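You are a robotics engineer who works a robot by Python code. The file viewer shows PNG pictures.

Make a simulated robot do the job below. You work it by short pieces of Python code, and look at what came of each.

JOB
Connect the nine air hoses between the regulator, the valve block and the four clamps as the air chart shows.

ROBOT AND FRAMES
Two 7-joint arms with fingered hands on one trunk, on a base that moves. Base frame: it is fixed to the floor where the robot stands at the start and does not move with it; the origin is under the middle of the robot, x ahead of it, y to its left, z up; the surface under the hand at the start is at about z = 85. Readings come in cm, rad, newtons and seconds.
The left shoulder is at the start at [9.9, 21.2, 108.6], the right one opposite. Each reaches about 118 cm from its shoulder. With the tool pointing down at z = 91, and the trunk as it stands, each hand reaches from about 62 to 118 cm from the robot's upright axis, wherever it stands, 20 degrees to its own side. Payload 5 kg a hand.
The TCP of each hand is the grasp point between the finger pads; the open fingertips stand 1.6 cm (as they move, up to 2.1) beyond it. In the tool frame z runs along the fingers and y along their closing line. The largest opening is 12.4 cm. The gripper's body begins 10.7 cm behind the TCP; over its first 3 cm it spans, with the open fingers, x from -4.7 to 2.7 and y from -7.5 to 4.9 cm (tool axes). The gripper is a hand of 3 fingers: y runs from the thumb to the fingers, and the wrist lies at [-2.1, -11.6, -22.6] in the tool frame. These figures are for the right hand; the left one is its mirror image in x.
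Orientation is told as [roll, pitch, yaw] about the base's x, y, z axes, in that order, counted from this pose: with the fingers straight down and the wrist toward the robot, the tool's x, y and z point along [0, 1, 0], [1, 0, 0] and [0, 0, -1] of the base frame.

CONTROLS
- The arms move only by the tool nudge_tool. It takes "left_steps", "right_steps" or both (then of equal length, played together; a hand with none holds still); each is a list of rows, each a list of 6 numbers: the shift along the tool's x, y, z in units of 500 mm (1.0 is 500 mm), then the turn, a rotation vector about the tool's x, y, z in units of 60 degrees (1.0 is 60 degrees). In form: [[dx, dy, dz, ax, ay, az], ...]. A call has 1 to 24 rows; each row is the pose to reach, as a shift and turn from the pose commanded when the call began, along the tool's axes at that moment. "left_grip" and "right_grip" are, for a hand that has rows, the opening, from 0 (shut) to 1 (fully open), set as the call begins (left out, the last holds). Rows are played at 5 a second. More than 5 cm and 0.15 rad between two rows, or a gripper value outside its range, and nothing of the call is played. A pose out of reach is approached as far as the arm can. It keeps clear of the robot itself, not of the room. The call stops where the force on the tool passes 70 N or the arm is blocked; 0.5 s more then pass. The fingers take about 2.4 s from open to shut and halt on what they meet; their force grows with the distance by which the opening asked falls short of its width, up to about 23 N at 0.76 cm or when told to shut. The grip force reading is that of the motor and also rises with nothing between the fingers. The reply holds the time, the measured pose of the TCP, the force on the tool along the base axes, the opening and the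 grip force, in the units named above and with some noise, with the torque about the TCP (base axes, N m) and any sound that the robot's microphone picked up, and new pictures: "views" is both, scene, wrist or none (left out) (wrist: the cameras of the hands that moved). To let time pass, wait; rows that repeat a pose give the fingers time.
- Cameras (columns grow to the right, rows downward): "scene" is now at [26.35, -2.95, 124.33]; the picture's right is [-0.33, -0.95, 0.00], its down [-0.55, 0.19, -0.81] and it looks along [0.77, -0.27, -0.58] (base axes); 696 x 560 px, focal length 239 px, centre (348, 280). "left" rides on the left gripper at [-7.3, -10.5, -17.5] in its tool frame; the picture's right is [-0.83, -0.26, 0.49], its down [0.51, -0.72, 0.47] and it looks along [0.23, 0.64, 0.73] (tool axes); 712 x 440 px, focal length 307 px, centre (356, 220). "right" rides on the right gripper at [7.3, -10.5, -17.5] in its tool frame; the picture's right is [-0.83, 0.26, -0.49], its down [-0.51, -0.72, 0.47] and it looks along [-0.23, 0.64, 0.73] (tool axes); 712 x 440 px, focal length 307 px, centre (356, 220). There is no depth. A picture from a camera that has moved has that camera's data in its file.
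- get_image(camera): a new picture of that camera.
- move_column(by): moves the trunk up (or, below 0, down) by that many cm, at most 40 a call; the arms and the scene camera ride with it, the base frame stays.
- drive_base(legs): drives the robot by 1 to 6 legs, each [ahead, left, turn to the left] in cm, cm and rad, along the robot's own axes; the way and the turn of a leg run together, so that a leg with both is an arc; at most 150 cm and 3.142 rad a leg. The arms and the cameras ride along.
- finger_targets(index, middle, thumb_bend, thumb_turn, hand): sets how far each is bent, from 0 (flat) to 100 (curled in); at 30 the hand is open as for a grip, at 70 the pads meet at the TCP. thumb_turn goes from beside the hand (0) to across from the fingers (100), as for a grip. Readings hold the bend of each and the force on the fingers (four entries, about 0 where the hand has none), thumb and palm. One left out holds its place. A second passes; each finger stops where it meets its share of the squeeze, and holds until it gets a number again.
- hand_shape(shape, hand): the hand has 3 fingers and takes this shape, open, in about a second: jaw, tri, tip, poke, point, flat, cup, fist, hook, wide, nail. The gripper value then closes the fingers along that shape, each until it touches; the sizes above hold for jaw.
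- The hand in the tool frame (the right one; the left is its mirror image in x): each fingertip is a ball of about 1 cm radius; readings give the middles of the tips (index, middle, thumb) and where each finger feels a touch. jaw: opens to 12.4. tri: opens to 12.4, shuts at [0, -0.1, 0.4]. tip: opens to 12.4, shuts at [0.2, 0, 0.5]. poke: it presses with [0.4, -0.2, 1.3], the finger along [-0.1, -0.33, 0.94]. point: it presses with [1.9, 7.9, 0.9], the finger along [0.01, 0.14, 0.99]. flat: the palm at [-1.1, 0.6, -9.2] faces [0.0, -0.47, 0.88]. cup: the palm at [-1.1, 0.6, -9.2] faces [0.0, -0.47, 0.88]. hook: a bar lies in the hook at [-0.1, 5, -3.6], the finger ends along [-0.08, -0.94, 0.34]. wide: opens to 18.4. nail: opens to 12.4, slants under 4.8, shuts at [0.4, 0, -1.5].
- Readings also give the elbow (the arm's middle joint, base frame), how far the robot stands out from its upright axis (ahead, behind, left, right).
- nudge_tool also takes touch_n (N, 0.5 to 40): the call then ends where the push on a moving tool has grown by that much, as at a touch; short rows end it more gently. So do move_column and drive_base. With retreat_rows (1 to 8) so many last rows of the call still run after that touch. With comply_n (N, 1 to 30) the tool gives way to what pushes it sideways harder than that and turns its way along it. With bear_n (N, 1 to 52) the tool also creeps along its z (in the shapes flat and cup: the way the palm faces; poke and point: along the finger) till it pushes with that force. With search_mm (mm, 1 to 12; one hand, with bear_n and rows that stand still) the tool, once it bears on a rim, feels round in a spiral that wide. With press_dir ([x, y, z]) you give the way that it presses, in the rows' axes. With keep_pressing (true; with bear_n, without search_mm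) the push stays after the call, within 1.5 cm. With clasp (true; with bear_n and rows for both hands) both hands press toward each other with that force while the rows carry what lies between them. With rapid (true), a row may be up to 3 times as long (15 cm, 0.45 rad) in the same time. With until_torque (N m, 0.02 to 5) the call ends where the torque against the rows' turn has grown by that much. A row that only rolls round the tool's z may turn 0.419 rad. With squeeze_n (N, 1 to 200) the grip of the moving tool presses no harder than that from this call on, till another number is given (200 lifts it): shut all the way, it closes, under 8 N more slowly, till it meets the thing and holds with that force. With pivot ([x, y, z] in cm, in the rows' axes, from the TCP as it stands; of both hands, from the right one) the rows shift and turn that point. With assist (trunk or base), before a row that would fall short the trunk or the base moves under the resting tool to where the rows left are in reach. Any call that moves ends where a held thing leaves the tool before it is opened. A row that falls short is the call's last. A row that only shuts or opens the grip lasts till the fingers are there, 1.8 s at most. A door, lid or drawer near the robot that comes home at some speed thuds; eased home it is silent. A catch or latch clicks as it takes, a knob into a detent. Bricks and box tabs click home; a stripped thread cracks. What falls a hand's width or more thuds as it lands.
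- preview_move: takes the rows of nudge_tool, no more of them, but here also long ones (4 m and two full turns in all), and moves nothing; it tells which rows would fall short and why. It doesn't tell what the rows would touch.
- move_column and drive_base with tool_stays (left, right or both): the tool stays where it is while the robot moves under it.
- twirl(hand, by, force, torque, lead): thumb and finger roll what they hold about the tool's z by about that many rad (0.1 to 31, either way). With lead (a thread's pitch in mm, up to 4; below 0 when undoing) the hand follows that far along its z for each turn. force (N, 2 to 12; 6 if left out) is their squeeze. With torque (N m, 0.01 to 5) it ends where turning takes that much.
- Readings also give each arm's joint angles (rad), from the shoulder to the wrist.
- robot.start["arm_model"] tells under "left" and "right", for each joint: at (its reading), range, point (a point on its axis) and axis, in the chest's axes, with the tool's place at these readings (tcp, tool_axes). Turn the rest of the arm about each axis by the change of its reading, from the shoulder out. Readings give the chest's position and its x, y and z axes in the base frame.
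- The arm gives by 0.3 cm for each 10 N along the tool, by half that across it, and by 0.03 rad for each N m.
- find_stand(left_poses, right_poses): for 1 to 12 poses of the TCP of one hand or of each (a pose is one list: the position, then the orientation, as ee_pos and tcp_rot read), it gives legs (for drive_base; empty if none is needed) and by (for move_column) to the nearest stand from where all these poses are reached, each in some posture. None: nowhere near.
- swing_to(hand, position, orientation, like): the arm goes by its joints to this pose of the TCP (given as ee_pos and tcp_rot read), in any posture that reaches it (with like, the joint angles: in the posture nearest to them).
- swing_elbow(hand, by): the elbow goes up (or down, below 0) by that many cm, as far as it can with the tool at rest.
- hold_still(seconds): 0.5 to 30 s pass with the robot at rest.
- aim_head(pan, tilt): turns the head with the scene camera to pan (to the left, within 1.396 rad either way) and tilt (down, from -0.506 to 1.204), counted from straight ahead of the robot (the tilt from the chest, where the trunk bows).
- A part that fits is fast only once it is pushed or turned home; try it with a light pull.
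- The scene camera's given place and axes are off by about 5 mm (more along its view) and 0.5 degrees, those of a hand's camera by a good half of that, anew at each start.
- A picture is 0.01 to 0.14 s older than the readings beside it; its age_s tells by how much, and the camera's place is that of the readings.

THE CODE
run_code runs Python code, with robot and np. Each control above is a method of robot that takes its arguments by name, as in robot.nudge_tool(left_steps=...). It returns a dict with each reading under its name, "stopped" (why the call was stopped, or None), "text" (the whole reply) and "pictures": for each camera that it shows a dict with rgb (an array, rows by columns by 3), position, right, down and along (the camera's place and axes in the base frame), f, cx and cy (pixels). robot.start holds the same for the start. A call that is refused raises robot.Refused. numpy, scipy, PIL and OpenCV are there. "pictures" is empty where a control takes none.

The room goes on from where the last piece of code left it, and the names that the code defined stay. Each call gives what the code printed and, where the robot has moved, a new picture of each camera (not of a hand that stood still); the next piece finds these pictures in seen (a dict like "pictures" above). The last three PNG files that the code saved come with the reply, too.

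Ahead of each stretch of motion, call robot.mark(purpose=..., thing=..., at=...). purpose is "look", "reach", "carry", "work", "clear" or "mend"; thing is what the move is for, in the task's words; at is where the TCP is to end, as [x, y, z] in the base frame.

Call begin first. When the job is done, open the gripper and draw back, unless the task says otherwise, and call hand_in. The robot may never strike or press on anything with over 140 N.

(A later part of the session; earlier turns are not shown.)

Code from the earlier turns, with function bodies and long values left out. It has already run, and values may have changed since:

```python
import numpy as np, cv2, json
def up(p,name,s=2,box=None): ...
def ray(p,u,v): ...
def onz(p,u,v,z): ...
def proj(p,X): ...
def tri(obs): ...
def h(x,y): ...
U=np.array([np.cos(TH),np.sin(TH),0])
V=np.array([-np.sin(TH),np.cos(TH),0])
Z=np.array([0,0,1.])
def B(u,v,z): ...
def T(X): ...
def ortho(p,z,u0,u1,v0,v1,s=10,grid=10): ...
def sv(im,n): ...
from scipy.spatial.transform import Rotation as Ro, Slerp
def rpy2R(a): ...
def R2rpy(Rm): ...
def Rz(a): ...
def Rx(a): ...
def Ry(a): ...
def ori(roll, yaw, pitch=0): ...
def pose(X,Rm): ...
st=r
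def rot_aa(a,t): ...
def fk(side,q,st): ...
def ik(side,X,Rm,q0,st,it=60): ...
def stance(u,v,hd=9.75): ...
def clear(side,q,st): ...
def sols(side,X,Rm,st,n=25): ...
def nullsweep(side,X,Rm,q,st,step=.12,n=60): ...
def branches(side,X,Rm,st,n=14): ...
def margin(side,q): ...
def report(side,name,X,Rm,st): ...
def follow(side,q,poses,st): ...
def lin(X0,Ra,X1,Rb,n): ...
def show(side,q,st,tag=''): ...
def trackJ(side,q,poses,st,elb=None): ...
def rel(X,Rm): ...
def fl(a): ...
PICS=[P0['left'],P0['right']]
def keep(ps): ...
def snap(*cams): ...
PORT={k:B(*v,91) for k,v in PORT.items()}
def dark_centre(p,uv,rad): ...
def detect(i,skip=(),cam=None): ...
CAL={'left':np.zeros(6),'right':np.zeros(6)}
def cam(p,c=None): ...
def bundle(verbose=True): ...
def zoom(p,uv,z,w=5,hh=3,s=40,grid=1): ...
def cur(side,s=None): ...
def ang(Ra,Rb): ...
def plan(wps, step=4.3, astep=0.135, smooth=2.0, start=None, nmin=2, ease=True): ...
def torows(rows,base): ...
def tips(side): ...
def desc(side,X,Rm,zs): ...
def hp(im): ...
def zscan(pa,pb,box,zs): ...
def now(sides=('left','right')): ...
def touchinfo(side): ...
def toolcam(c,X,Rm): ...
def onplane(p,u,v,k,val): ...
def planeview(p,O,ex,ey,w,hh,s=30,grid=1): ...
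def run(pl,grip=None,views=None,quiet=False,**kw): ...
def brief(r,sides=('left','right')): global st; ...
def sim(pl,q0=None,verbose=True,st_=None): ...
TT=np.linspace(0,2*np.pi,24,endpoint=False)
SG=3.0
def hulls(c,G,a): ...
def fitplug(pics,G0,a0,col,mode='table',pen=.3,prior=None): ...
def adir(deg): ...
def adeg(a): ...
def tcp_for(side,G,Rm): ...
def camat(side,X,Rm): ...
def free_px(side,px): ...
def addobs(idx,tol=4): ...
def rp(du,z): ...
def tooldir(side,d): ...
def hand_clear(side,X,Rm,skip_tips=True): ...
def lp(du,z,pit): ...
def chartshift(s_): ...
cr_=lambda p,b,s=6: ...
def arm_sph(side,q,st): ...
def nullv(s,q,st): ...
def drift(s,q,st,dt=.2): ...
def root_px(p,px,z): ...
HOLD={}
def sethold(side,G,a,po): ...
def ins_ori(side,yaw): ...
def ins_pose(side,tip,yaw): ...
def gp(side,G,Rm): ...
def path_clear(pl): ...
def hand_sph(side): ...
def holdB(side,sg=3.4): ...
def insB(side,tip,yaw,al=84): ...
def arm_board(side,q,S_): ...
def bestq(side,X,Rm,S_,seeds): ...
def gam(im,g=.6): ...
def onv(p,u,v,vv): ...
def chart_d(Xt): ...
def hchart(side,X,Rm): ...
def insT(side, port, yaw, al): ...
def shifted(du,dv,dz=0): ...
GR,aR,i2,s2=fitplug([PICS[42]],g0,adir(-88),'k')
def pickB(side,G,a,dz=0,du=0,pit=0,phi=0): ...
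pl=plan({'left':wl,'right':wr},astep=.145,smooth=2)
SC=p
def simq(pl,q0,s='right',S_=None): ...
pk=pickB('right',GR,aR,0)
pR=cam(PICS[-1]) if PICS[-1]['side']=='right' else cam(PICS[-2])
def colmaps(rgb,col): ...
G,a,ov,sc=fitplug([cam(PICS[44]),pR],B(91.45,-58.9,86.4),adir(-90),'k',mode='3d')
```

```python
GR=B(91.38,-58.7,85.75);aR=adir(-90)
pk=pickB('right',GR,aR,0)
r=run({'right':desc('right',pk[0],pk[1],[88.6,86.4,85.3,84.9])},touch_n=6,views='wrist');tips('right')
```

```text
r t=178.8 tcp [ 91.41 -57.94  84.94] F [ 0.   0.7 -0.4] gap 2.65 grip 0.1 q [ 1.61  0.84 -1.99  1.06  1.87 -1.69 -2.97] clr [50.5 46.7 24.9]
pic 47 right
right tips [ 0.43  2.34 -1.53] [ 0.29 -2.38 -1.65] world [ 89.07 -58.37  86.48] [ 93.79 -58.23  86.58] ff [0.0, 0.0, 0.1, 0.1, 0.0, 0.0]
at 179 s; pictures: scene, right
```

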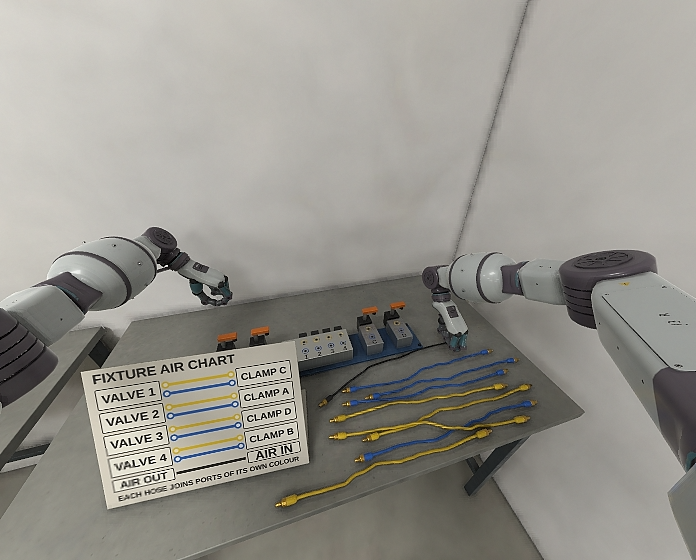

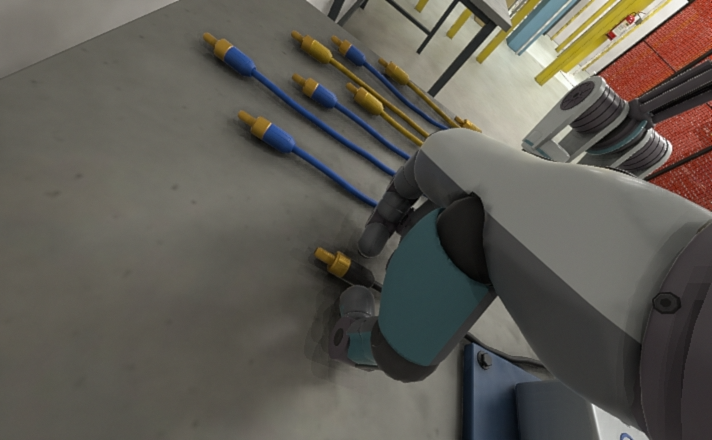

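```python
G,a,ov,sc=fitplug([cam(PICS[-1])],GR,aR,'k');print(T(G),adeg(a),sc)
r=run({'right':[cur('right')]*5},grip={'right':0},bear_n=3,squeeze_n=5);tips('right')
X,Rm=cur('right')
r=run({'right':[(X+Z*d,Rm) for d in(.6,1.4,2.2)]},views='wrist');tips('right')
up(PICS[-1],'a.png',5,(270,200,440,340))
```

```text
[ 91.02 -58.64  85.75] -90.35931101442753 1.4992331266403198
  > ['right_mean force: [0.36, -0.48, 2.58]', 'right_touch: [[0.3, 0.48, -1.02], -, [0.12, -0.81, -1.17]]']
r t=181.7 tcp [ 91.25 -57.94  84.92] F [ 0.2 -0.2  2.3] gap 0.83 grip 5.2 q [ 1.61  0.84 -1.99  1.06  1.87 -1.69 -2.97] clr [50.5 46.6 25. ]
right tips [ 0.56  1.21 -1.46] [ 0.25 -1.67 -1.69] world [ 90.04 -58.5   86.38] [ 92.92 -58.19  86.6 ] ff [5.5, 0.0, 0.0, 0.1, 5.8, 0.0]
  > ['right_touch: [[0.28, 0.55, -1.03], -, [0.21, -0.75, -1.13]]']
r t=182.8 tcp [ 91.3  -57.83  86.81] F [-0.1 -0.9 -0.4] gap 0.79 grip 4.8 q [ 1.64  0.86 -1.97  1.1   1.86 -1.71 -2.96] clr [50.3 47.  24.3]
pic 48 right
right tips [ 0.65  1.23 -1.34] [ 0.25 -1.67 -1.69] world [ 90.07 -58.48  88.15] [ 92.97 -58.08  88.49] ff [4.3, 0.0, 0.0, 0.0, 4.3, 0.0]
at 183 s; pictures: scene, right, a.png
```

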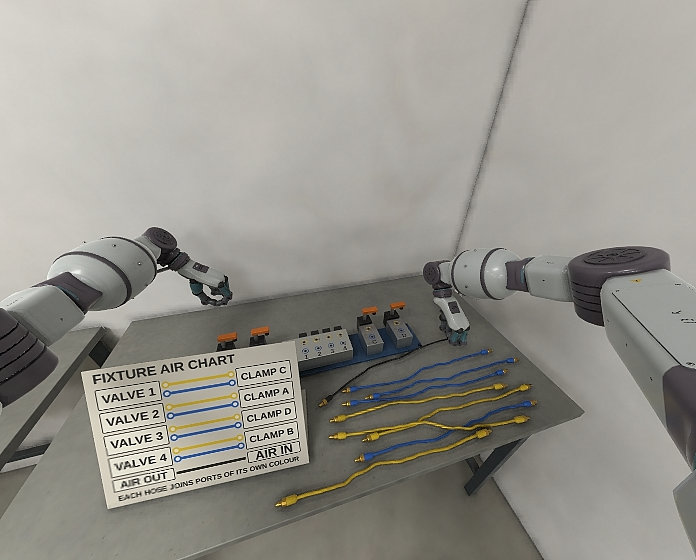

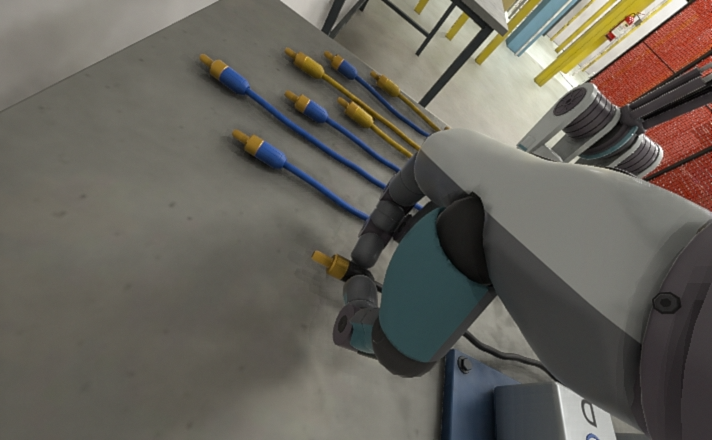

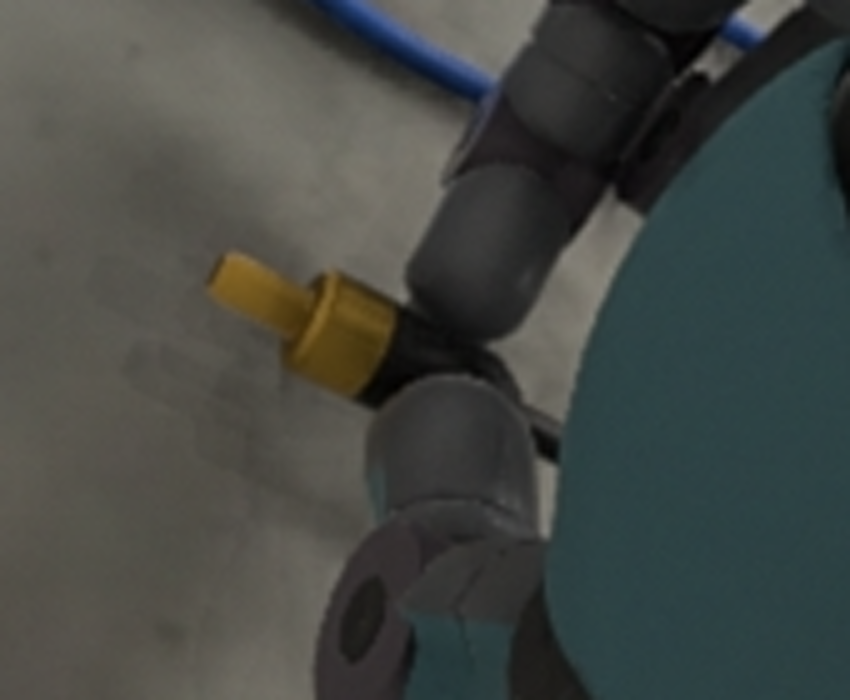

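```python
def inhand(side,p,col,G0=None,a0=None,wz=1.0):
    # fit plug in the tool frame from the hand's own camera; depth is tied to the pinch
    X,Rm=cur(side);c=cam(p);G_,a_=HOLD[side] if G0 is None else (G0,a0)
    t=np.array(st[side+'_fingertips']);mid=(t[0]+t[2])/2
    def prior(G,a):
        g=Rm.T@(G-X);aa=Rm.T@a;d=np.array([mid[0],mid[1]+.07,-1.1])-g;d=d-aa*(d@aa)
        return wz*(d@d)*2+.6*aa[1]**2
    G,a,ov,sc=fitplug([c],X+Rm@G_,Rm@a_,col,mode='3d',prior=prior)
    g=Rm.T@(G-X);aa=Rm.T@a;print('inhand G',g,'a',aa,'tip',g+aa*SG,'score %.2f'%sc);return g,aa,ov
HOLD['right']=holdB('right',3.35)
g,aa,ov=inhand('right',PICS[-1],'k');sv(ov,'a.png')
XI,RI=insB('right',PORT['IN']+Z*2.5,110)
X,Rm=cur('right')
pl=plan({'right':[(X+Z*5,Rm),(B(91,-51,100),ori(-15,145)),(B(92,-36,103),ori(-60,115)),(B(96,-12,101),RI),(XI+Z*1.5,RI),(XI,RI)]},step=3.5,astep=.12)
q=sim(pl);path_clear(pl)
for i,x in enumerate(pl['right']): print(i,T(x[0]).round(1),T(x[1][:,0]))
```

```text
inhand G [ 0.98 -0.11 -1.13] a [ 1.    0.   -0.03] tip [ 3.98 -0.1  -1.24] score 1.59
sim right 28 rows bad 0 minclr [ 4.5 15.1 13.4] low 90.3 mg 0.00 dq 0.14 q [ 0.9   0.72 -1.19  1.82  2.13 -0.01 -2.74] elb [ 56. -55. 108.]
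  arm-arm 21.7
  hand-board right (4.5, 11, 0)
0 [ 91.3 -57.8  87.7] [ 0. -1. -0.]
1 [ 91.3 -57.7  90. ] [-0.01 -1.   -0.  ]
2 [ 91.3 -57.1  92.4] [-0.06 -1.   -0.03]
3 [ 91.2 -56.   94. ] [-0.16 -0.98 -0.07]
4 [ 91.2 -54.8  95.4] [-0.26 -0.96 -0.12]
5 [ 91.1 -53.6  96.9] [-0.36 -0.92 -0.16]
6 [ 91.1 -52.4  98.3] [-0.46 -0.87 -0.21]
7 [ 91.  -51.1  99.6] [-0.53 -0.81 -0.26]
8 [ 91.1 -49.4 100.3] [-0.57 -0.75 -0.34]
9 [ 91.2 -47.5 100.7] [-0.59 -0.68 -0.43]
10 [ 91.4 -45.7 101.1] [-0.6  -0.62 -0.51]
11 [ 91.5 -43.8 101.4] [-0.59 -0.55 -0.6 ]
12 [ 91.6 -41.9 101.8] [-0.57 -0.47 -0.67]
13 [ 91.7 -40.  102.2] [-0.55 -0.39 -0.74]
14 [ 91.9 -38.2 102.6] [-0.51 -0.31 -0.8 ]
15 [ 92.1 -36.  102.8] [-0.46 -0.24 -0.85]
16 [ 92.5 -33.1 102.8] [-0.41 -0.19 -0.89]
17 [ 93.  -29.8 102.5] [-0.37 -0.17 -0.91]
18 [ 93.6 -26.4 102.2] [-0.32 -0.14 -0.94]
19 [ 94.2 -23.1 101.9] [-0.27 -0.12 -0.96]
20 [ 94.7 -19.7 101.6] [-0.22 -0.09 -0.97]
21 [ 95.3 -16.4 101.4] [-0.17 -0.07 -0.98]
22 [ 95.9 -13.  101. ] [-0.12 -0.05 -0.99]
23 [ 96.8  -9.8 100.5] [-0.1  -0.04 -0.99]
24 [97.8 -6.6 99.9] [-0.1  -0.04 -0.99]
25 [98.8 -3.6 99. ] [-0.1  -0.04 -0.99]
26 [99.3 -2.  97.9] [-0.1  -0.04 -0.99]
27 [99.4 -1.7 97.3] [-0.1  -0.04 -0.99]
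at 183 s; pictures: a.png
```

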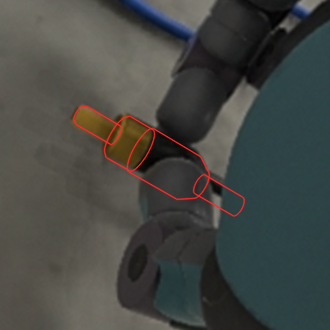

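```python
HOLD['right']=(g,np.array([1.,0,0]))
def insH(side,tip,yaw,al=84,hold=None):
    s=1 if side=='right' else -1;Rm=ori(-s*al,s*yaw);G,a=hold or HOLD[side];return tip-Rm@(G+a*SG),Rm
XI,RI=insH('right',PORT['IN']+Z*2.5,108)
pl=plan({'right':[(X+Z*4,Rm),(B(91,-52,99),ori(-5,135)),(B(92,-36,103),ori(-45,108)),(B(96,-12,101),RI),(XI+Z*1.5,RI),(XI,RI)]},step=3.5,astep=.12)
q=sim(pl);path_clear(pl);simq(pl,{'right':np.array(st['right_joint angles'])})
```

```text
sim right 28 rows bad 0 minclr [ 4.5 14.6 13.8] low 90.4 mg 0.05 dq 0.16 q [ 0.97  0.74 -1.28  1.83  2.07  0.09 -2.63] elb [ 57. -56. 109.]
  arm-arm 21.6
  hand-board right (4.7, 11, 0)
0 [ 91.3 -57.8  87.7] [ 1.64  0.87 -1.96  1.1   1.85 -1.73 -2.95] ok elb [ 64. -61. 130.] [50.4 47.1 24.2]
1 [ 91.3 -57.7  89.7] [ 1.66  0.89 -1.95  1.13  1.86 -1.75 -2.92] ok elb [ 63. -61. 131.] [50.  47.5 23.6]
2 [ 91.3 -57.1  91.7] [ 1.68  0.91 -1.92  1.15  1.9  -1.77 -2.85] ok elb [ 63. -62. 132.] [49.  48.3 23. ]
3 [ 91.2 -56.3  93. ] [ 1.68  0.92 -1.9   1.16  1.96 -1.77 -2.75] ok elb [ 62. -62. 132.] [47.7 49.  22.4]
4 [ 91.2 -55.4  94.2] [ 1.69  0.95 -1.87  1.17  2.01 -1.75 -2.65] ok elb [ 61. -63. 132.] [46.3 49.8 21.7]
5 [ 91.1 -54.6  95.4] [ 1.7   0.97 -1.86  1.19  2.07 -1.73 -2.55] ok elb [ 60. -64. 133.] [45.  50.6 21. ]
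6 [ 91.1 -53.7  96.6] [ 1.71  1.   -1.84  1.22  2.12 -1.69 -2.44] ok elb [ 59. -65. 133.] [43.8 51.4 20.2]
7 [ 91.  -52.8  97.8] [ 1.72  1.03 -1.83  1.25  2.17 -1.65 -2.34] ok elb [ 58. -65. 133.] [42.6 52.1 19.4]
8 [ 91.  -51.6  98.9] [ 1.73  1.06 -1.81  1.31  2.21 -1.58 -2.25] ok elb [ 57. -66. 134.] [41.2 52.7 18.5]
9 [ 91.1 -49.7  99.6] [ 1.72  1.11 -1.79  1.39  2.23 -1.48 -2.2 ] ok elb [ 55. -68. 134.] [39.4 52.8 17.5]
10 [ 91.3 -47.5 100.1] [ 1.71  1.16 -1.77  1.48  2.25 -1.35 -2.17] ok elb [ 53. -69. 134.] [37.4 52.4 16.6]
11 [ 91.4 -45.2 100.7] [ 1.7   1.21 -1.75  1.57  2.27 -1.22 -2.15] ok elb [ 51. -70. 134.] [35.3 51.8 15.9]
12 [ 91.6 -43.  101.2] [ 1.68  1.25 -1.73  1.66  2.28 -1.07 -2.14] ok elb [ 49. -71. 134.] [33.2 50.6 15.2]
13 [ 91.7 -40.8 101.8] [ 1.66  1.29 -1.72  1.74  2.29 -0.93 -2.13] ok elb [ 47. -71. 133.] [31.  49.2 14.5]
14 [ 91.8 -38.5 102.4] [ 1.63  1.32 -1.71  1.82  2.3  -0.77 -2.14] ok elb [ 46. -72. 133.] [28.8 47.7 14.1]
15 [ 92.1 -36.1 102.8] [ 1.6   1.33 -1.7   1.89  2.31 -0.62 -2.16] ok elb [ 45. -72. 133.] [26.5 45.8 13.8]
16 [ 92.5 -33.1 102.8] [ 1.56  1.32 -1.69  1.95  2.32 -0.48 -2.21] ok elb [ 45. -72. 132.] [23.7 43.3 14. ]
17 [ 93.  -29.8 102.5] [ 1.5   1.29 -1.67  1.98  2.35 -0.35 -2.31] ok elb [ 46. -71. 131.] [20.6 40.5 14.5]
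18 [ 93.6 -26.4 102.2] [ 1.41  1.25 -1.61  2.    2.4  -0.24 -2.43] ok elb [ 48. -71. 129.] [17.6 37.6 15.1]
19 [ 94.2 -23.1 101.9] [ 1.28  1.21 -1.51  2.02  2.44 -0.15 -2.57] ok elb [ 49. -70. 126.] [14.7 34.7 16.1]
20 [ 94.7 -19.7 101.6] [ 1.12  1.14 -1.36  2.02  2.46 -0.09 -2.7 ] ok elb [ 49. -68. 122.] [11.9 31.7 17.4]
21 [ 95.3 -16.4 101.4] [ 0.96  1.06 -1.2   2.01  2.4  -0.06 -2.77] ok elb [ 49. -66. 118.] [ 9.4 28.7 19.4]
22 [ 95.9 -13.1 101. ] [ 0.84  0.97 -1.09  1.98  2.3  -0.05 -2.79] ok elb [ 50. -64. 113.] [ 7.4 25.5 21.9]
23 [ 96.8  -9.8 100.6] [ 0.84  0.89 -1.1   1.95  2.21 -0.02 -2.77] ok elb [ 51. -61. 111.] [ 6.5 22.2 24.2]
24 [97.8 -6.6 99.9] [ 0.92  0.84 -1.19  1.92  2.16  0.04 -2.71] ok elb [ 54. -60. 111.] [ 5.5 19.2 26. ]
25 [98.9 -3.7 99.1] [ 0.98  0.79 -1.28  1.88  2.14  0.08 -2.68] ok elb [ 57. -58. 111.] [ 5.3 16.3 28. ]
26 [99.4 -2.1 98.1] [ 0.98  0.75 -1.29  1.84  2.11  0.1  -2.65] ok elb [ 58. -56. 110.] [ 4.8 14.8 29.4]
27 [99.5 -1.8 97.5] [ 0.97  0.74 -1.28  1.83  2.07  0.09 -2.63] ok elb [ 57. -56. 109.] [ 4.5 14.6 29.9]
at 183 s; pictures: none, as the robot has not moved
```

```python
robot.mark(purpose='carry',thing='black hose plug to AIR IN',at=fl(XI))
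r=run({'right':pl['right'][:17]},grip={'right':0},squeeze_n=9,views='wrist');tips('right')
g,aa,ov=inhand('right',PICS[-1],'k');sv(ov,'a.png')
snap('left');up(PICS[-1],'b.png',1.5)
```

```text
> ['right_touch: [[0.09, 0.47, -0.76], -, [0.02, -0.87, -0.85]]']
r t=187.2 tcp [ 92.24 -33.07 102.93] F [-0.2 -0.5  0.8] gap 0.58 grip 9.0 q [ 1.57  1.33 -1.71  1.96  2.33 -0.47 -2.22] clr [23.5 43.3 13.9]
pic 49 right
right tips [ 0.65  1.23 -1.34] [ 0.29 -1.7  -1.65] world [ 90.49 -32.35 103.29] [ 91.39 -35.13 103.77] ff [8.0, 0.0, 0.1, 0.0, 8.3, 0.0]
inhand G [ 0.94 -0.22 -1.11] a [ 1.   -0.04 -0.03] tip [ 3.94 -0.35 -1.2 ] score 1.54
pic 50 left
at 187 s; pictures: scene, right, a.png, b.png
```

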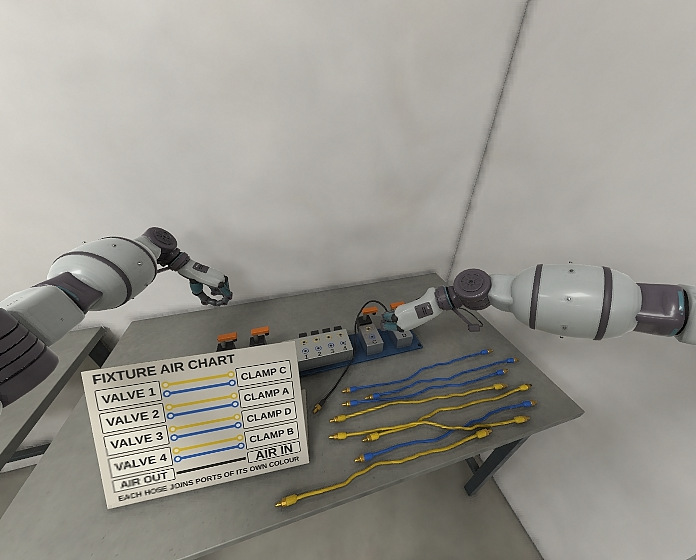

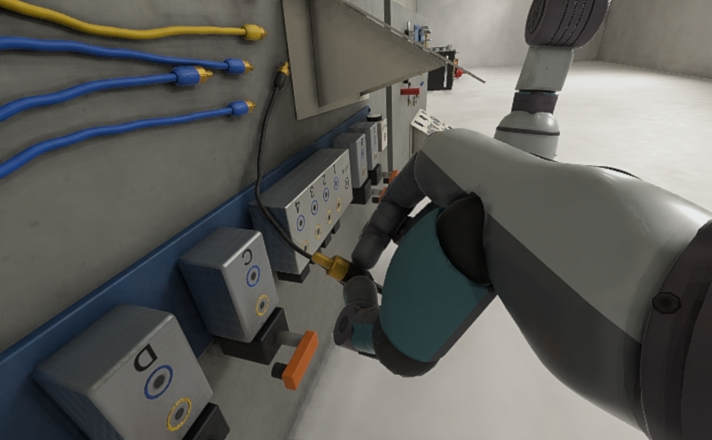

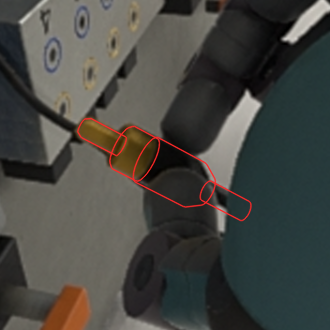

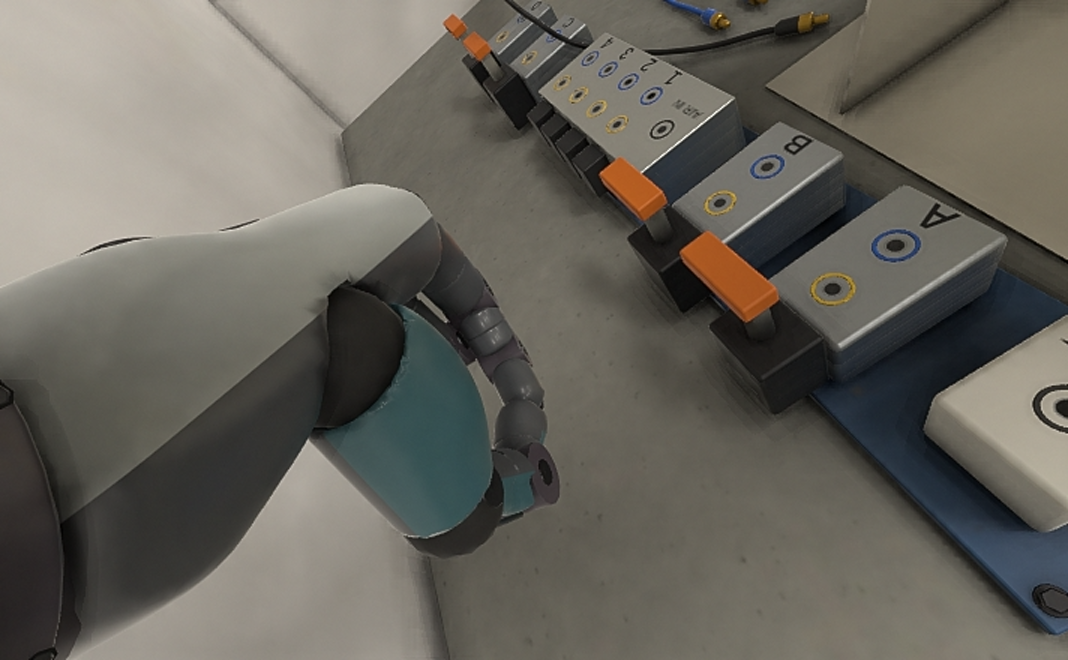

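```python
HOLD['right']=(np.array([.95,-.17,-1.12]),np.array([1.,-.02,-.03]))
XI,RI=insH('right',PORT['IN']+Z*2.2,108)
pl=plan({'right':[(B(96,-12,101),RI),(XI+Z*1.5,RI),(XI,RI)]},step=3.5,astep=.12)
q=sim(pl);path_clear(pl)
r=run(pl,views='wrist');tips('right');pR=PICS[-1]
g,aa,ov=inhand('right',pR,'k');sv(ov,'a.png')
snap('left');pL=PICS[-1];up(pL,'b.png',2);up(pR,'c.png',2)
```

```text
sim right 12 rows bad 0 minclr [ 4.4 14.4 14. ] low 90.1 mg 0.20 dq 0.17 q [ 0.96  0.73 -1.27  1.82  2.06  0.08 -2.63] elb [ 57. -56. 109.]
  arm-arm 21.5
  hand-board right (4.3, 11, 0)
  > ['right_touch: [[0.16, 0.49, -0.82], -, [-0.02, -0.91, -0.85]]']
r t=190.1 tcp [99.64 -1.72 97.12] F [ 0.6 -0.2 -0.7] gap 0.59 grip 8.9 q [ 0.95  0.73 -1.26  1.82  2.06  0.07 -2.63] clr [ 4.5 14.6 30.1]
pic 51 right
right tips [ 0.65  1.23 -1.34] [ 0.29 -1.7  -1.65] world [97.92 -0.98 96.62] [98.58 -3.85 97.  ] ff [7.4, 0.0, 0.0, 0.0, 7.6, 0.0]
inhand G [ 0.99 -0.17 -1.11] a [ 1.   -0.04 -0.03] tip [ 3.98 -0.29 -1.21] score 1.52
pic 52 left
at 190 s; pictures: scene, right, a.png, b.png, c.png
```

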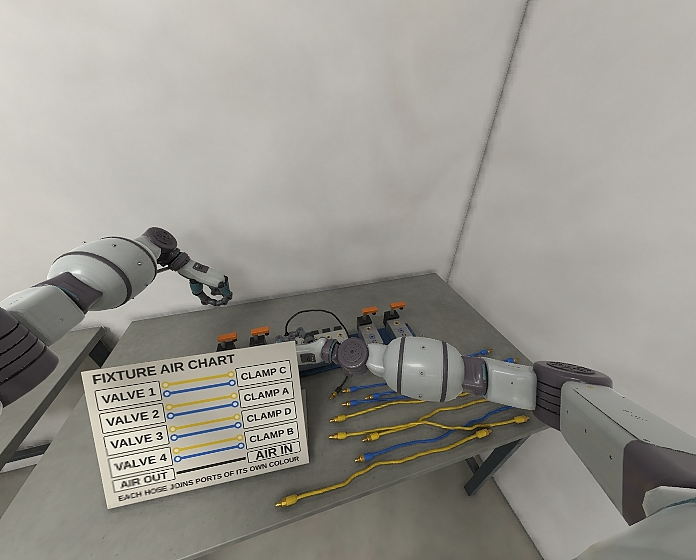

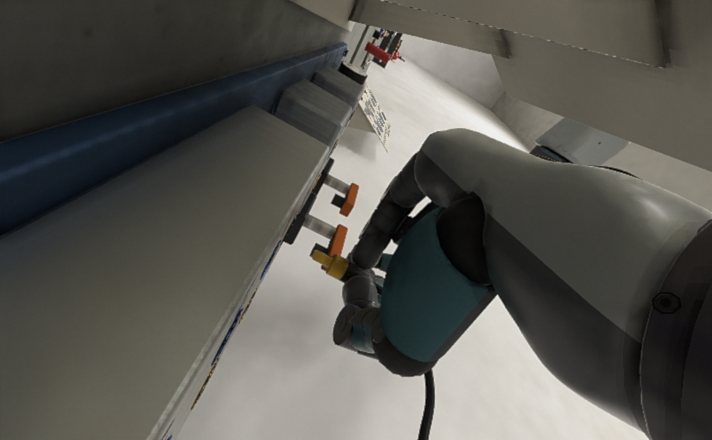

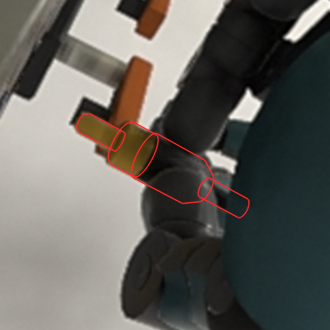

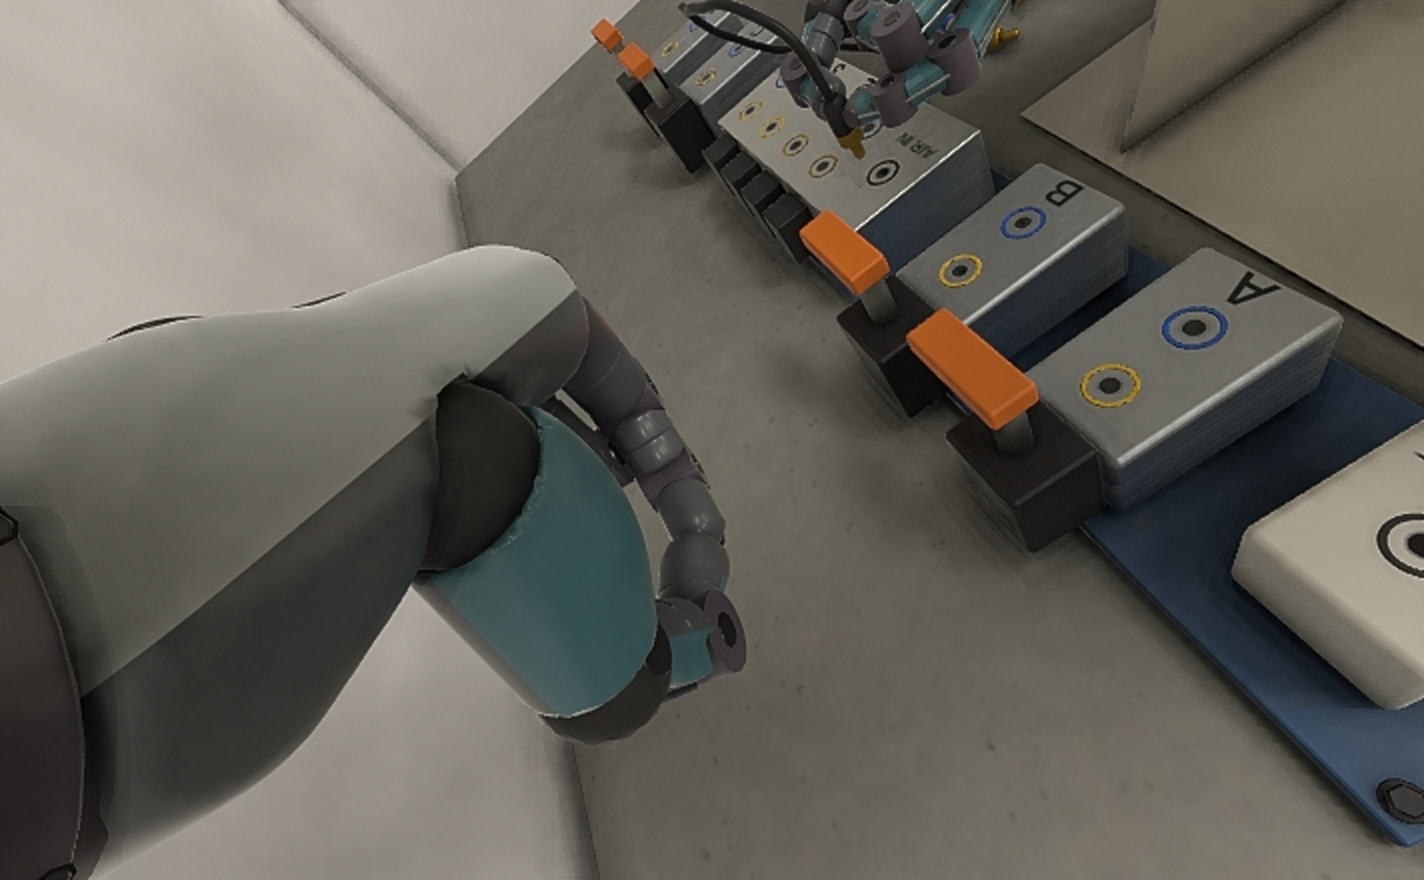

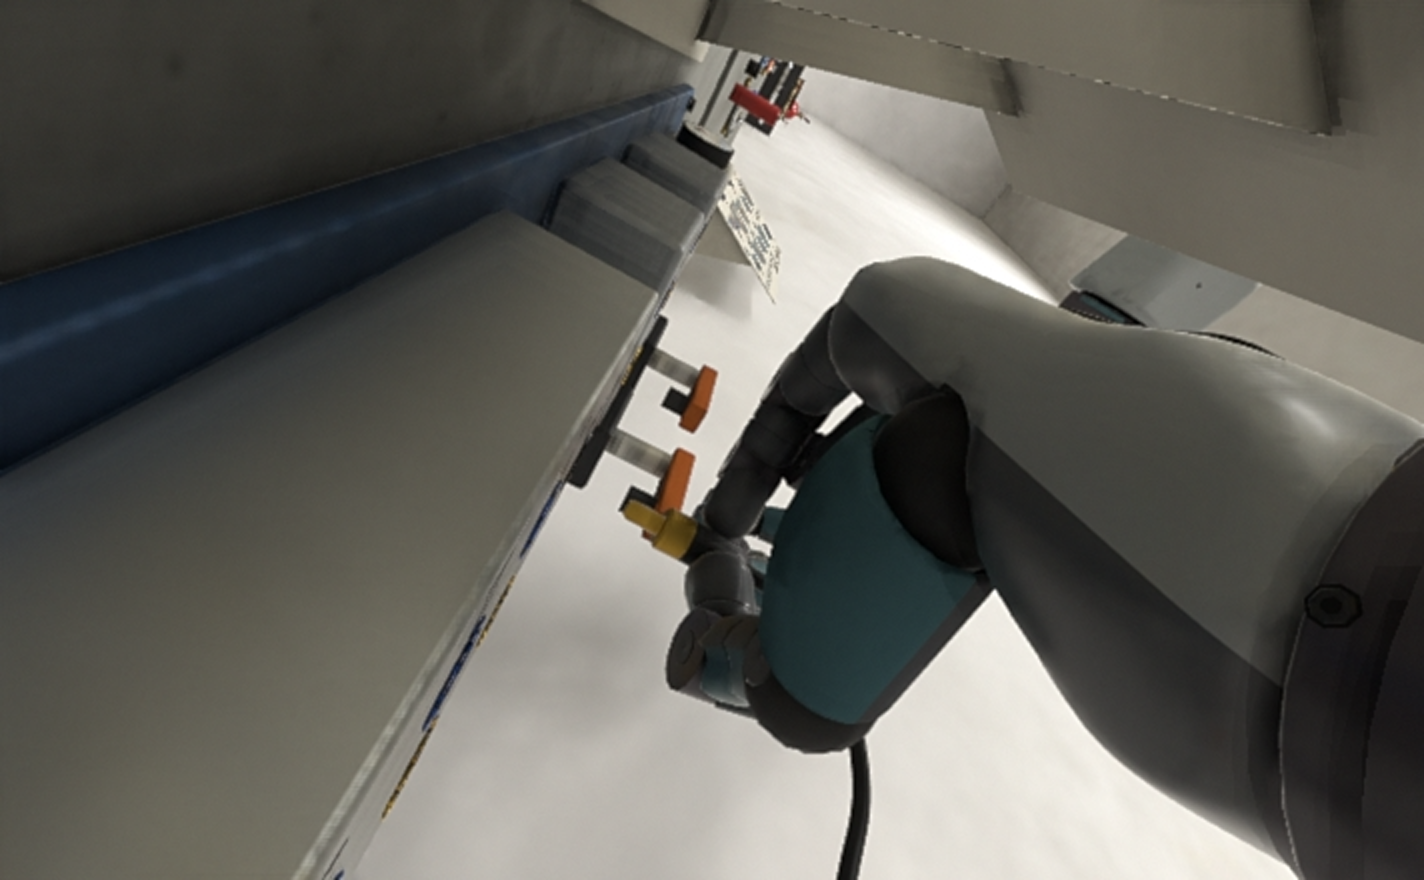

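```python
def overlay(p,G,a,port,rad=28,s=12):
    c=cam(p);ct=proj(c,G+a*SG);x0,y0=int(ct[0])-rad,int(ct[1])-rad
    M=np.array([[1/s,0,x0],[0,1/s,y0]]);im=cv2.warpAffine(p['rgb'],M,(2*rad*s,2*rad*s),flags=cv2.INTER_CUBIC|cv2.WARP_INVERSE_MAP);im=gam(im)
    f=lambda P:np.round((P-[x0,y0])*s*16).astype(np.int32)
    for n_,hl in hulls(c,G,a): cv2.polylines(im,[f(hl)],True,(255,40,40),1,cv2.LINE_AA,4)
    for r_ in(.42,): cv2.polylines(im,[f(proj(c,port+r_*(np.cos(TT)[:,None]*U+np.sin(TT)[:,None]*V)))],True,(0,255,0),1,cv2.LINE_AA,4)
    cv2.polylines(im,[f(proj(c,np.array([port,port+Z*2.5])))],False,(0,255,0),1,cv2.LINE_AA,4)
    return im
X,Rm=cur('right');G=X+Rm@g;a=Rm@aa
print('tip pred',T(G+a*SG),'port',T(PORT['IN']),'axis',T(a),T(cam(pL)['position']),T(cam(pR)['position']))
sv(np.hstack([overlay(pL,G,a,PORT['IN']),overlay(pR,G,a,PORT['IN'])]),'a.png')
G2,a2,ov,sc=fitplug([cam(pL),cam(pR)],G,a,'k',mode='3d');print(T(G2+a2*SG),T(a2),sc);sv(ov,'b.png')
```

```text
tip pred [98.18 -2.49 93.29] port [98.07 -2.38 91.13] axis [-0.12 -0.08 -0.99] [109.02  30.51 116.89] [ 85.34 -17.51  91.64]
[98.88 -1.7  93.51] [-0.01  0.1  -1.  ] 1.996051549911499
at 190 s; pictures: a.png, b.png
```

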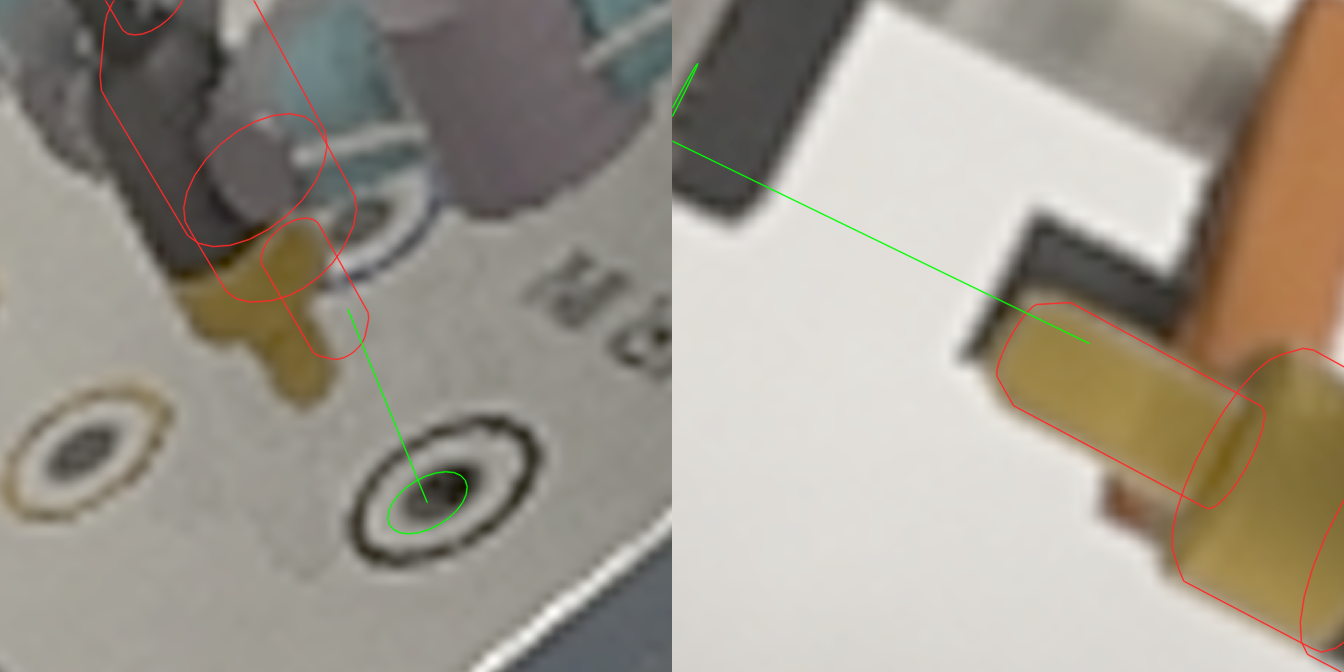

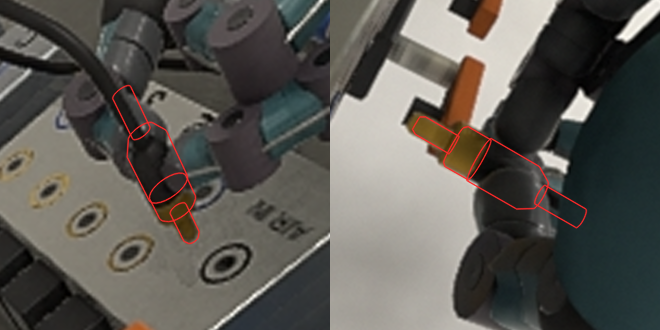

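```python
def ov2(p,pts,ct,rad=40,s=8):
    c=cam(p);ct=proj(c,ct);x0,y0=int(ct[0])-rad,int(ct[1])-rad
    M=np.array([[1/s,0,x0],[0,1/s,y0]]);im=cv2.warpAffine(p['rgb'],M,(2*rad*s,2*rad*s),flags=cv2.INTER_CUBIC|cv2.WARP_INVERSE_MAP);im=gam(im)
    for P,r_ in pts:
        u=(proj(c,P)-[x0,y0])*s;cv2.circle(im,tuple(np.round(u).astype(int)),int(r_*c['f']/((P-c['position'])@c['along'])*s),(255,0,0),1,cv2.LINE_AA)
    return im
t=np.array(st['right_fingertips']);pts=[(X+Rm@t[i],1.) for i in range(3)]+[(X+Rm@np.array(x),.1) for x in([0.16, 0.49, -0.82],[-0.02, -0.91, -0.85])]+[(PORT[k],.42) for k in('IN','y1','b1','y2')]
sv(np.hstack([ov2(pL,pts,G),ov2(pR,pts,G)]),'a.png')
print(T(fk('right',np.array(st['right_joint angles']),st)[0]),T(X))
print(CAL)
c=cam(pL)
sv(np.hstack([ov2(pL,[(PORT[k],.42)],PORT[k],16,10) for k in('yA','bA','yB','bB')]),'b.png')
print(r['text'])
```

```text
[99.52 -1.79 97.15] [99.64 -1.72 97.12]
{'left': array([ 0.12, -0.  ,  0.43, -0.  , -0.  , -0.  ]), 'right': array([ 0.11, -0.03, -0.07,  0.  ,  0.  ,  0.  ])}
time: 190.1
left_ee_pos: [110.53, 38.67, 100.12]
left_tcp_rot: [0.03, 0.006, -1.507]
left_wrist_force: [-0.4, -0.1, 1.2]
left_torque: [0.01, 0.01, 0.0]
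left_finger_gap: 0.0
left_grip_force: 9.4
left_shape: nail
left_bend: [76.0, 100.0, 54.0, 100.0]
left_finger forces: [0.1, 0.1, 0.0, 0.1, 0.0, 0.0]
left_fingertips: [[-0.7, 0.51, -1.44], [1.29, -0.33, -7.06], [-0.28, -1.08, -1.67]]
left_joint angles: [1.564, 0.475, -1.37, 0.653, 2.019, -1.436, -1.59]
left_elbow: [67.34, 46.66, 127.58]
right_ee_pos: [98.49, 15.18, 97.12]
right_tcp_rot: [-1.464, -0.002, 2.056]
right_wrist_force: [0.6, -0.1, -0.7]
right_torque: [0.0, -0.01, -0.02]
right_finger_gap: 0.59
right_grip_force: 8.9
right_shape: nail
right_bend: [74.0, 100.0, 50.0, 100.0]
right_finger forces: [7.4, 0.0, 0.0, 0.0, 7.6, 0.0]
right_fingertips: [[0.65, 1.23, -1.34], [-1.22, -0.26, -7.12], [0.29, -1.7, -1.65]]
right_touch: [[0.16, 0.49, -0.82], -, [-0.02, -0.91, -0.85]]
right_joint angles: [0.951, 0.731, -1.262, 1.824, 2.063, 0.075, -2.635]
right_elbow: [65.7, -45.33, 108.81]
right joints allow a turn about the tool's z of: [0.0, 0.0]
trunk travel left (down, up): [-54.3, 2.1]
robot x, y, heading: [29.17, -0.18, 0.169]
stands out: [93.8, 26.0, 50.3, 59.4]
chest position: [29.25, -0.06, 136.38]
chest axes: [[0.9653, 0.1632, -0.2037], [-0.1667, 0.986, 0.0001], [0.2009, 0.0338, 0.979]]
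head pan, tilt: [-0.248, 0.6]
at 190 s; pictures: a.png, b.png
```

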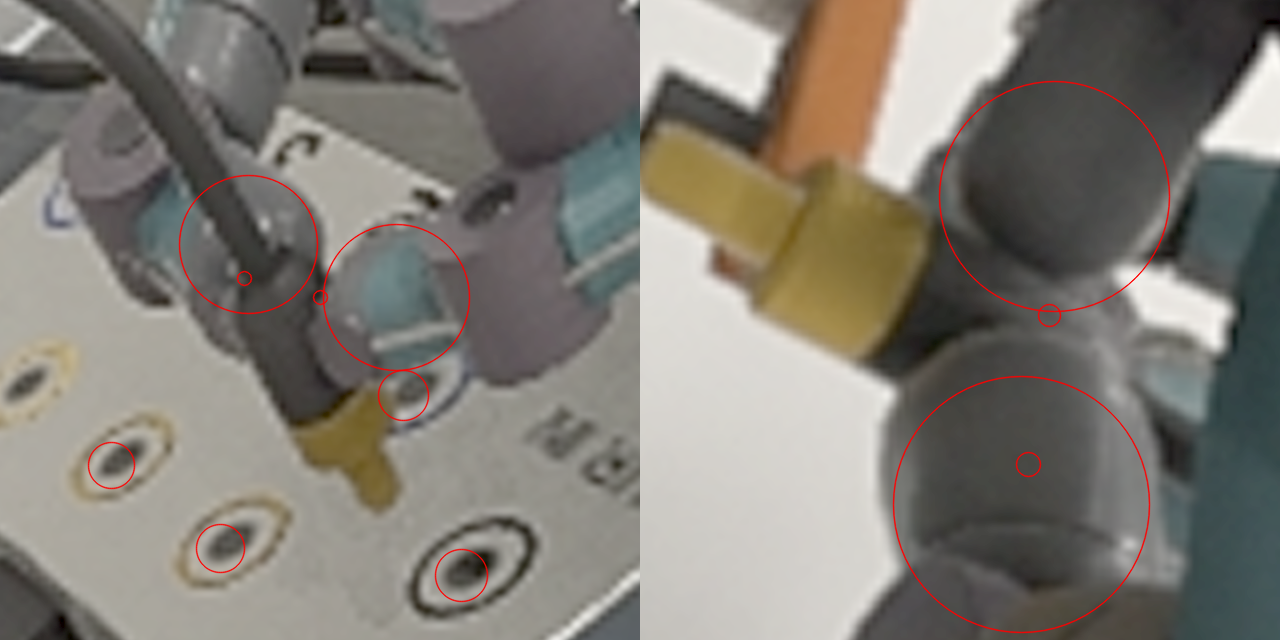

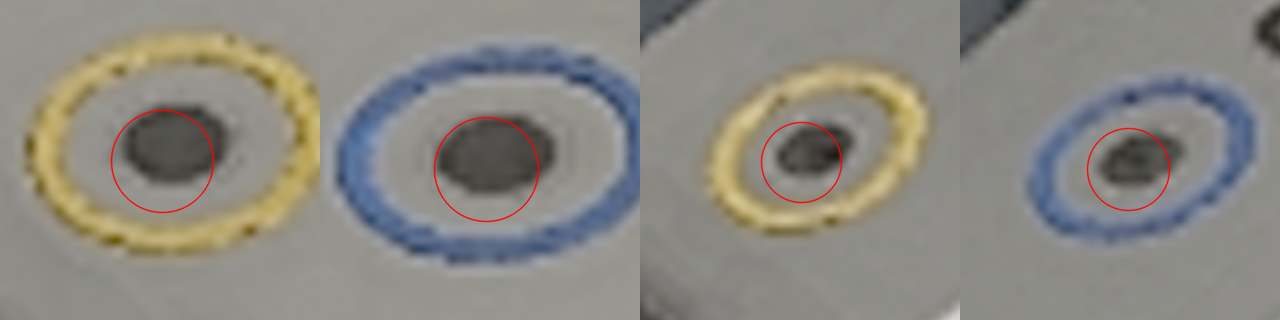

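```python
from scipy.optimize import least_squares
def refine(i,tol=3.5,verbose=True):
    c=cam(PICS[i]);o=[(n,u) for _,n,u in detect(i,cam=cam) if np.linalg.norm(u-proj(c,PORT[n]))<tol]
    if not o: print('no ports');return c
    M=np.stack([c['right'],c['down'],c['along']],1)
    def mk(x):
        q=dict(c);M2=M@Ro.from_rotvec(x[3:]*.003).as_matrix();q.update(position=c['position']+x[:3]*.12,right=M2[:,0],down=M2[:,1],along=M2[:,2]);return q
    res=lambda x:np.r_[np.concatenate([(proj(mk(x),PORT[n])-u)/.3 for n,u in o]),x]
    s=least_squares(res,np.zeros(6),loss='soft_l1');q=mk(s.x)
    if verbose: print('refine',i,s.x,[(n,np.round(proj(q,PORT[n])-u,1).tolist()) for n,u in o])
    return q
cL=refine(52)
G2,a2,ov,sc=fitplug([cL,cam(pR)],G2,a2,'k',mode='3d');print(T(G2+a2*SG),T(a2),sc,'tool',Rm.T@(G2-X),Rm.T@a2);sv(ov,'b.png')
sv(np.hstack([overlay(cL,G2,a2,PORT['IN']),overlay(pR,G2,a2,PORT['IN'])]),'a.png')
```

```text
refine 52 [ 1.01  1.19  0.85 -0.43 -0.48 -0.21] [('y1', [-0.0, -0.0]), ('y2', [-0.1, -0.1]), ('y3', [-0.0, 0.1]), ('y4', [-0.1, 0.0]), ('yC', [0.0, 0.1]), ('yD', [-0.0, 0.0]), ('yA', [-0.2, 0.1]), ('bA', [0.2, 0.0]), ('yB', [-0.1, -0.0]), ('bB', [0.1, -0.1]), ('IN', [0.0, -0.0])]
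[99.16 -1.39 93.64] [ 0.02  0.13 -0.99] 1.9800255298614502 tool [ 0.56  0.12 -0.48] [0.98 0.11 0.17]
at 190 s; pictures: b.png, a.png
```

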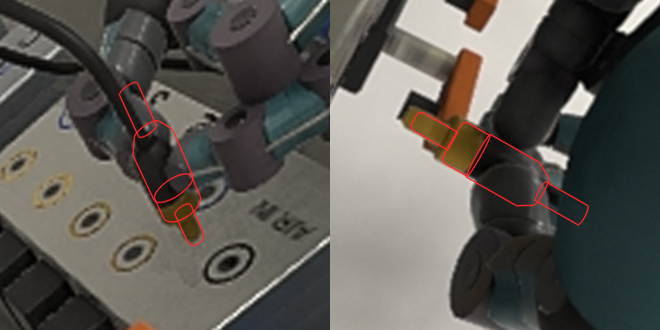

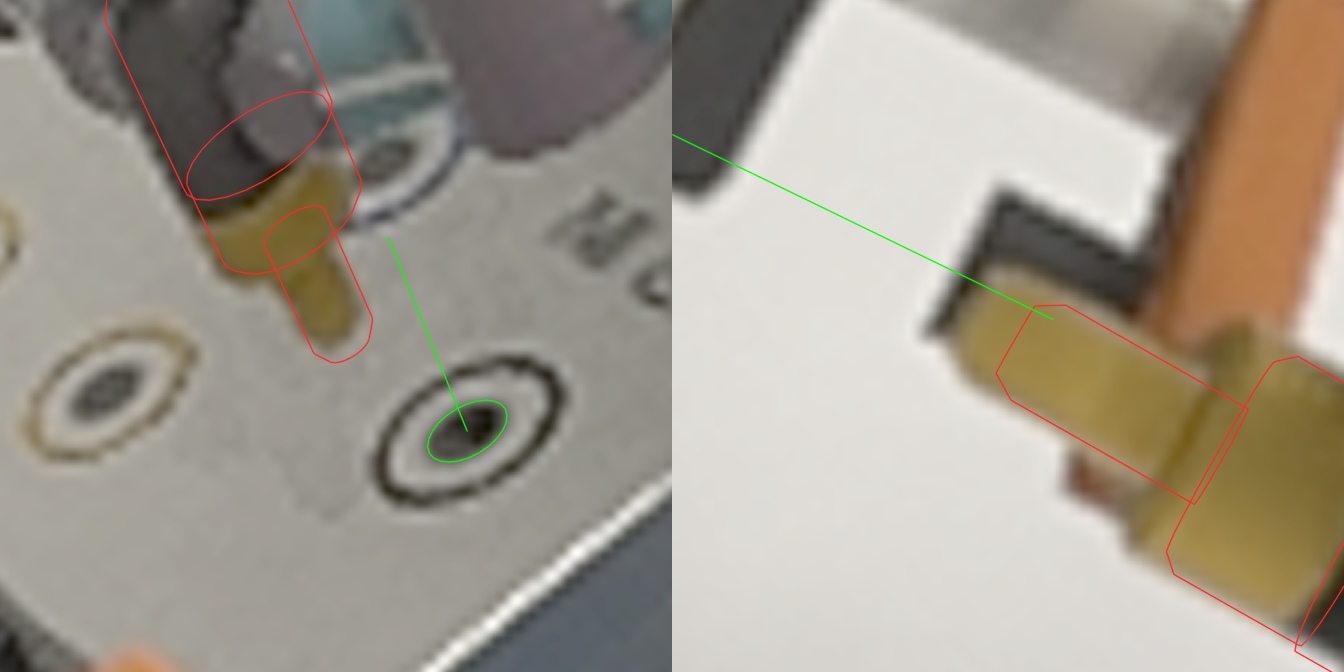

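```python
def ovp(p,box,s,keys,r_=1.15):
    c=cam(p);x0,y0,x1,y1=box
    M=np.array([[1/s,0,x0],[0,1/s,y0]]);im=cv2.warpAffine(p['rgb'],M,((x1-x0)*s,(y1-y0)*s),flags=cv2.INTER_CUBIC|cv2.WARP_INVERSE_MAP);im=gam(im)
    f=lambda P:np.round((P-[x0,y0])*s*16).astype(np.int32)
    for k in keys: cv2.polylines(im,[f(proj(c,PORT[k]+r_*(np.cos(TT)[:,None]*U+np.sin(TT)[:,None]*V)))],True,(255,0,0),1,cv2.LINE_AA,4)
    return im
sv(ovp(pR,(170,150,370,430),4,PORT),'a.png')
sv(ovp(PICS[49],(130,130,380,440),4,PORT),'b.png')
c49=refine(49)
sv(ovp(cL,(380,40,640,220),5,PORT),'c.png')
```

```text
no ports
at 190 s; pictures: a.png, b.png, c.png
```

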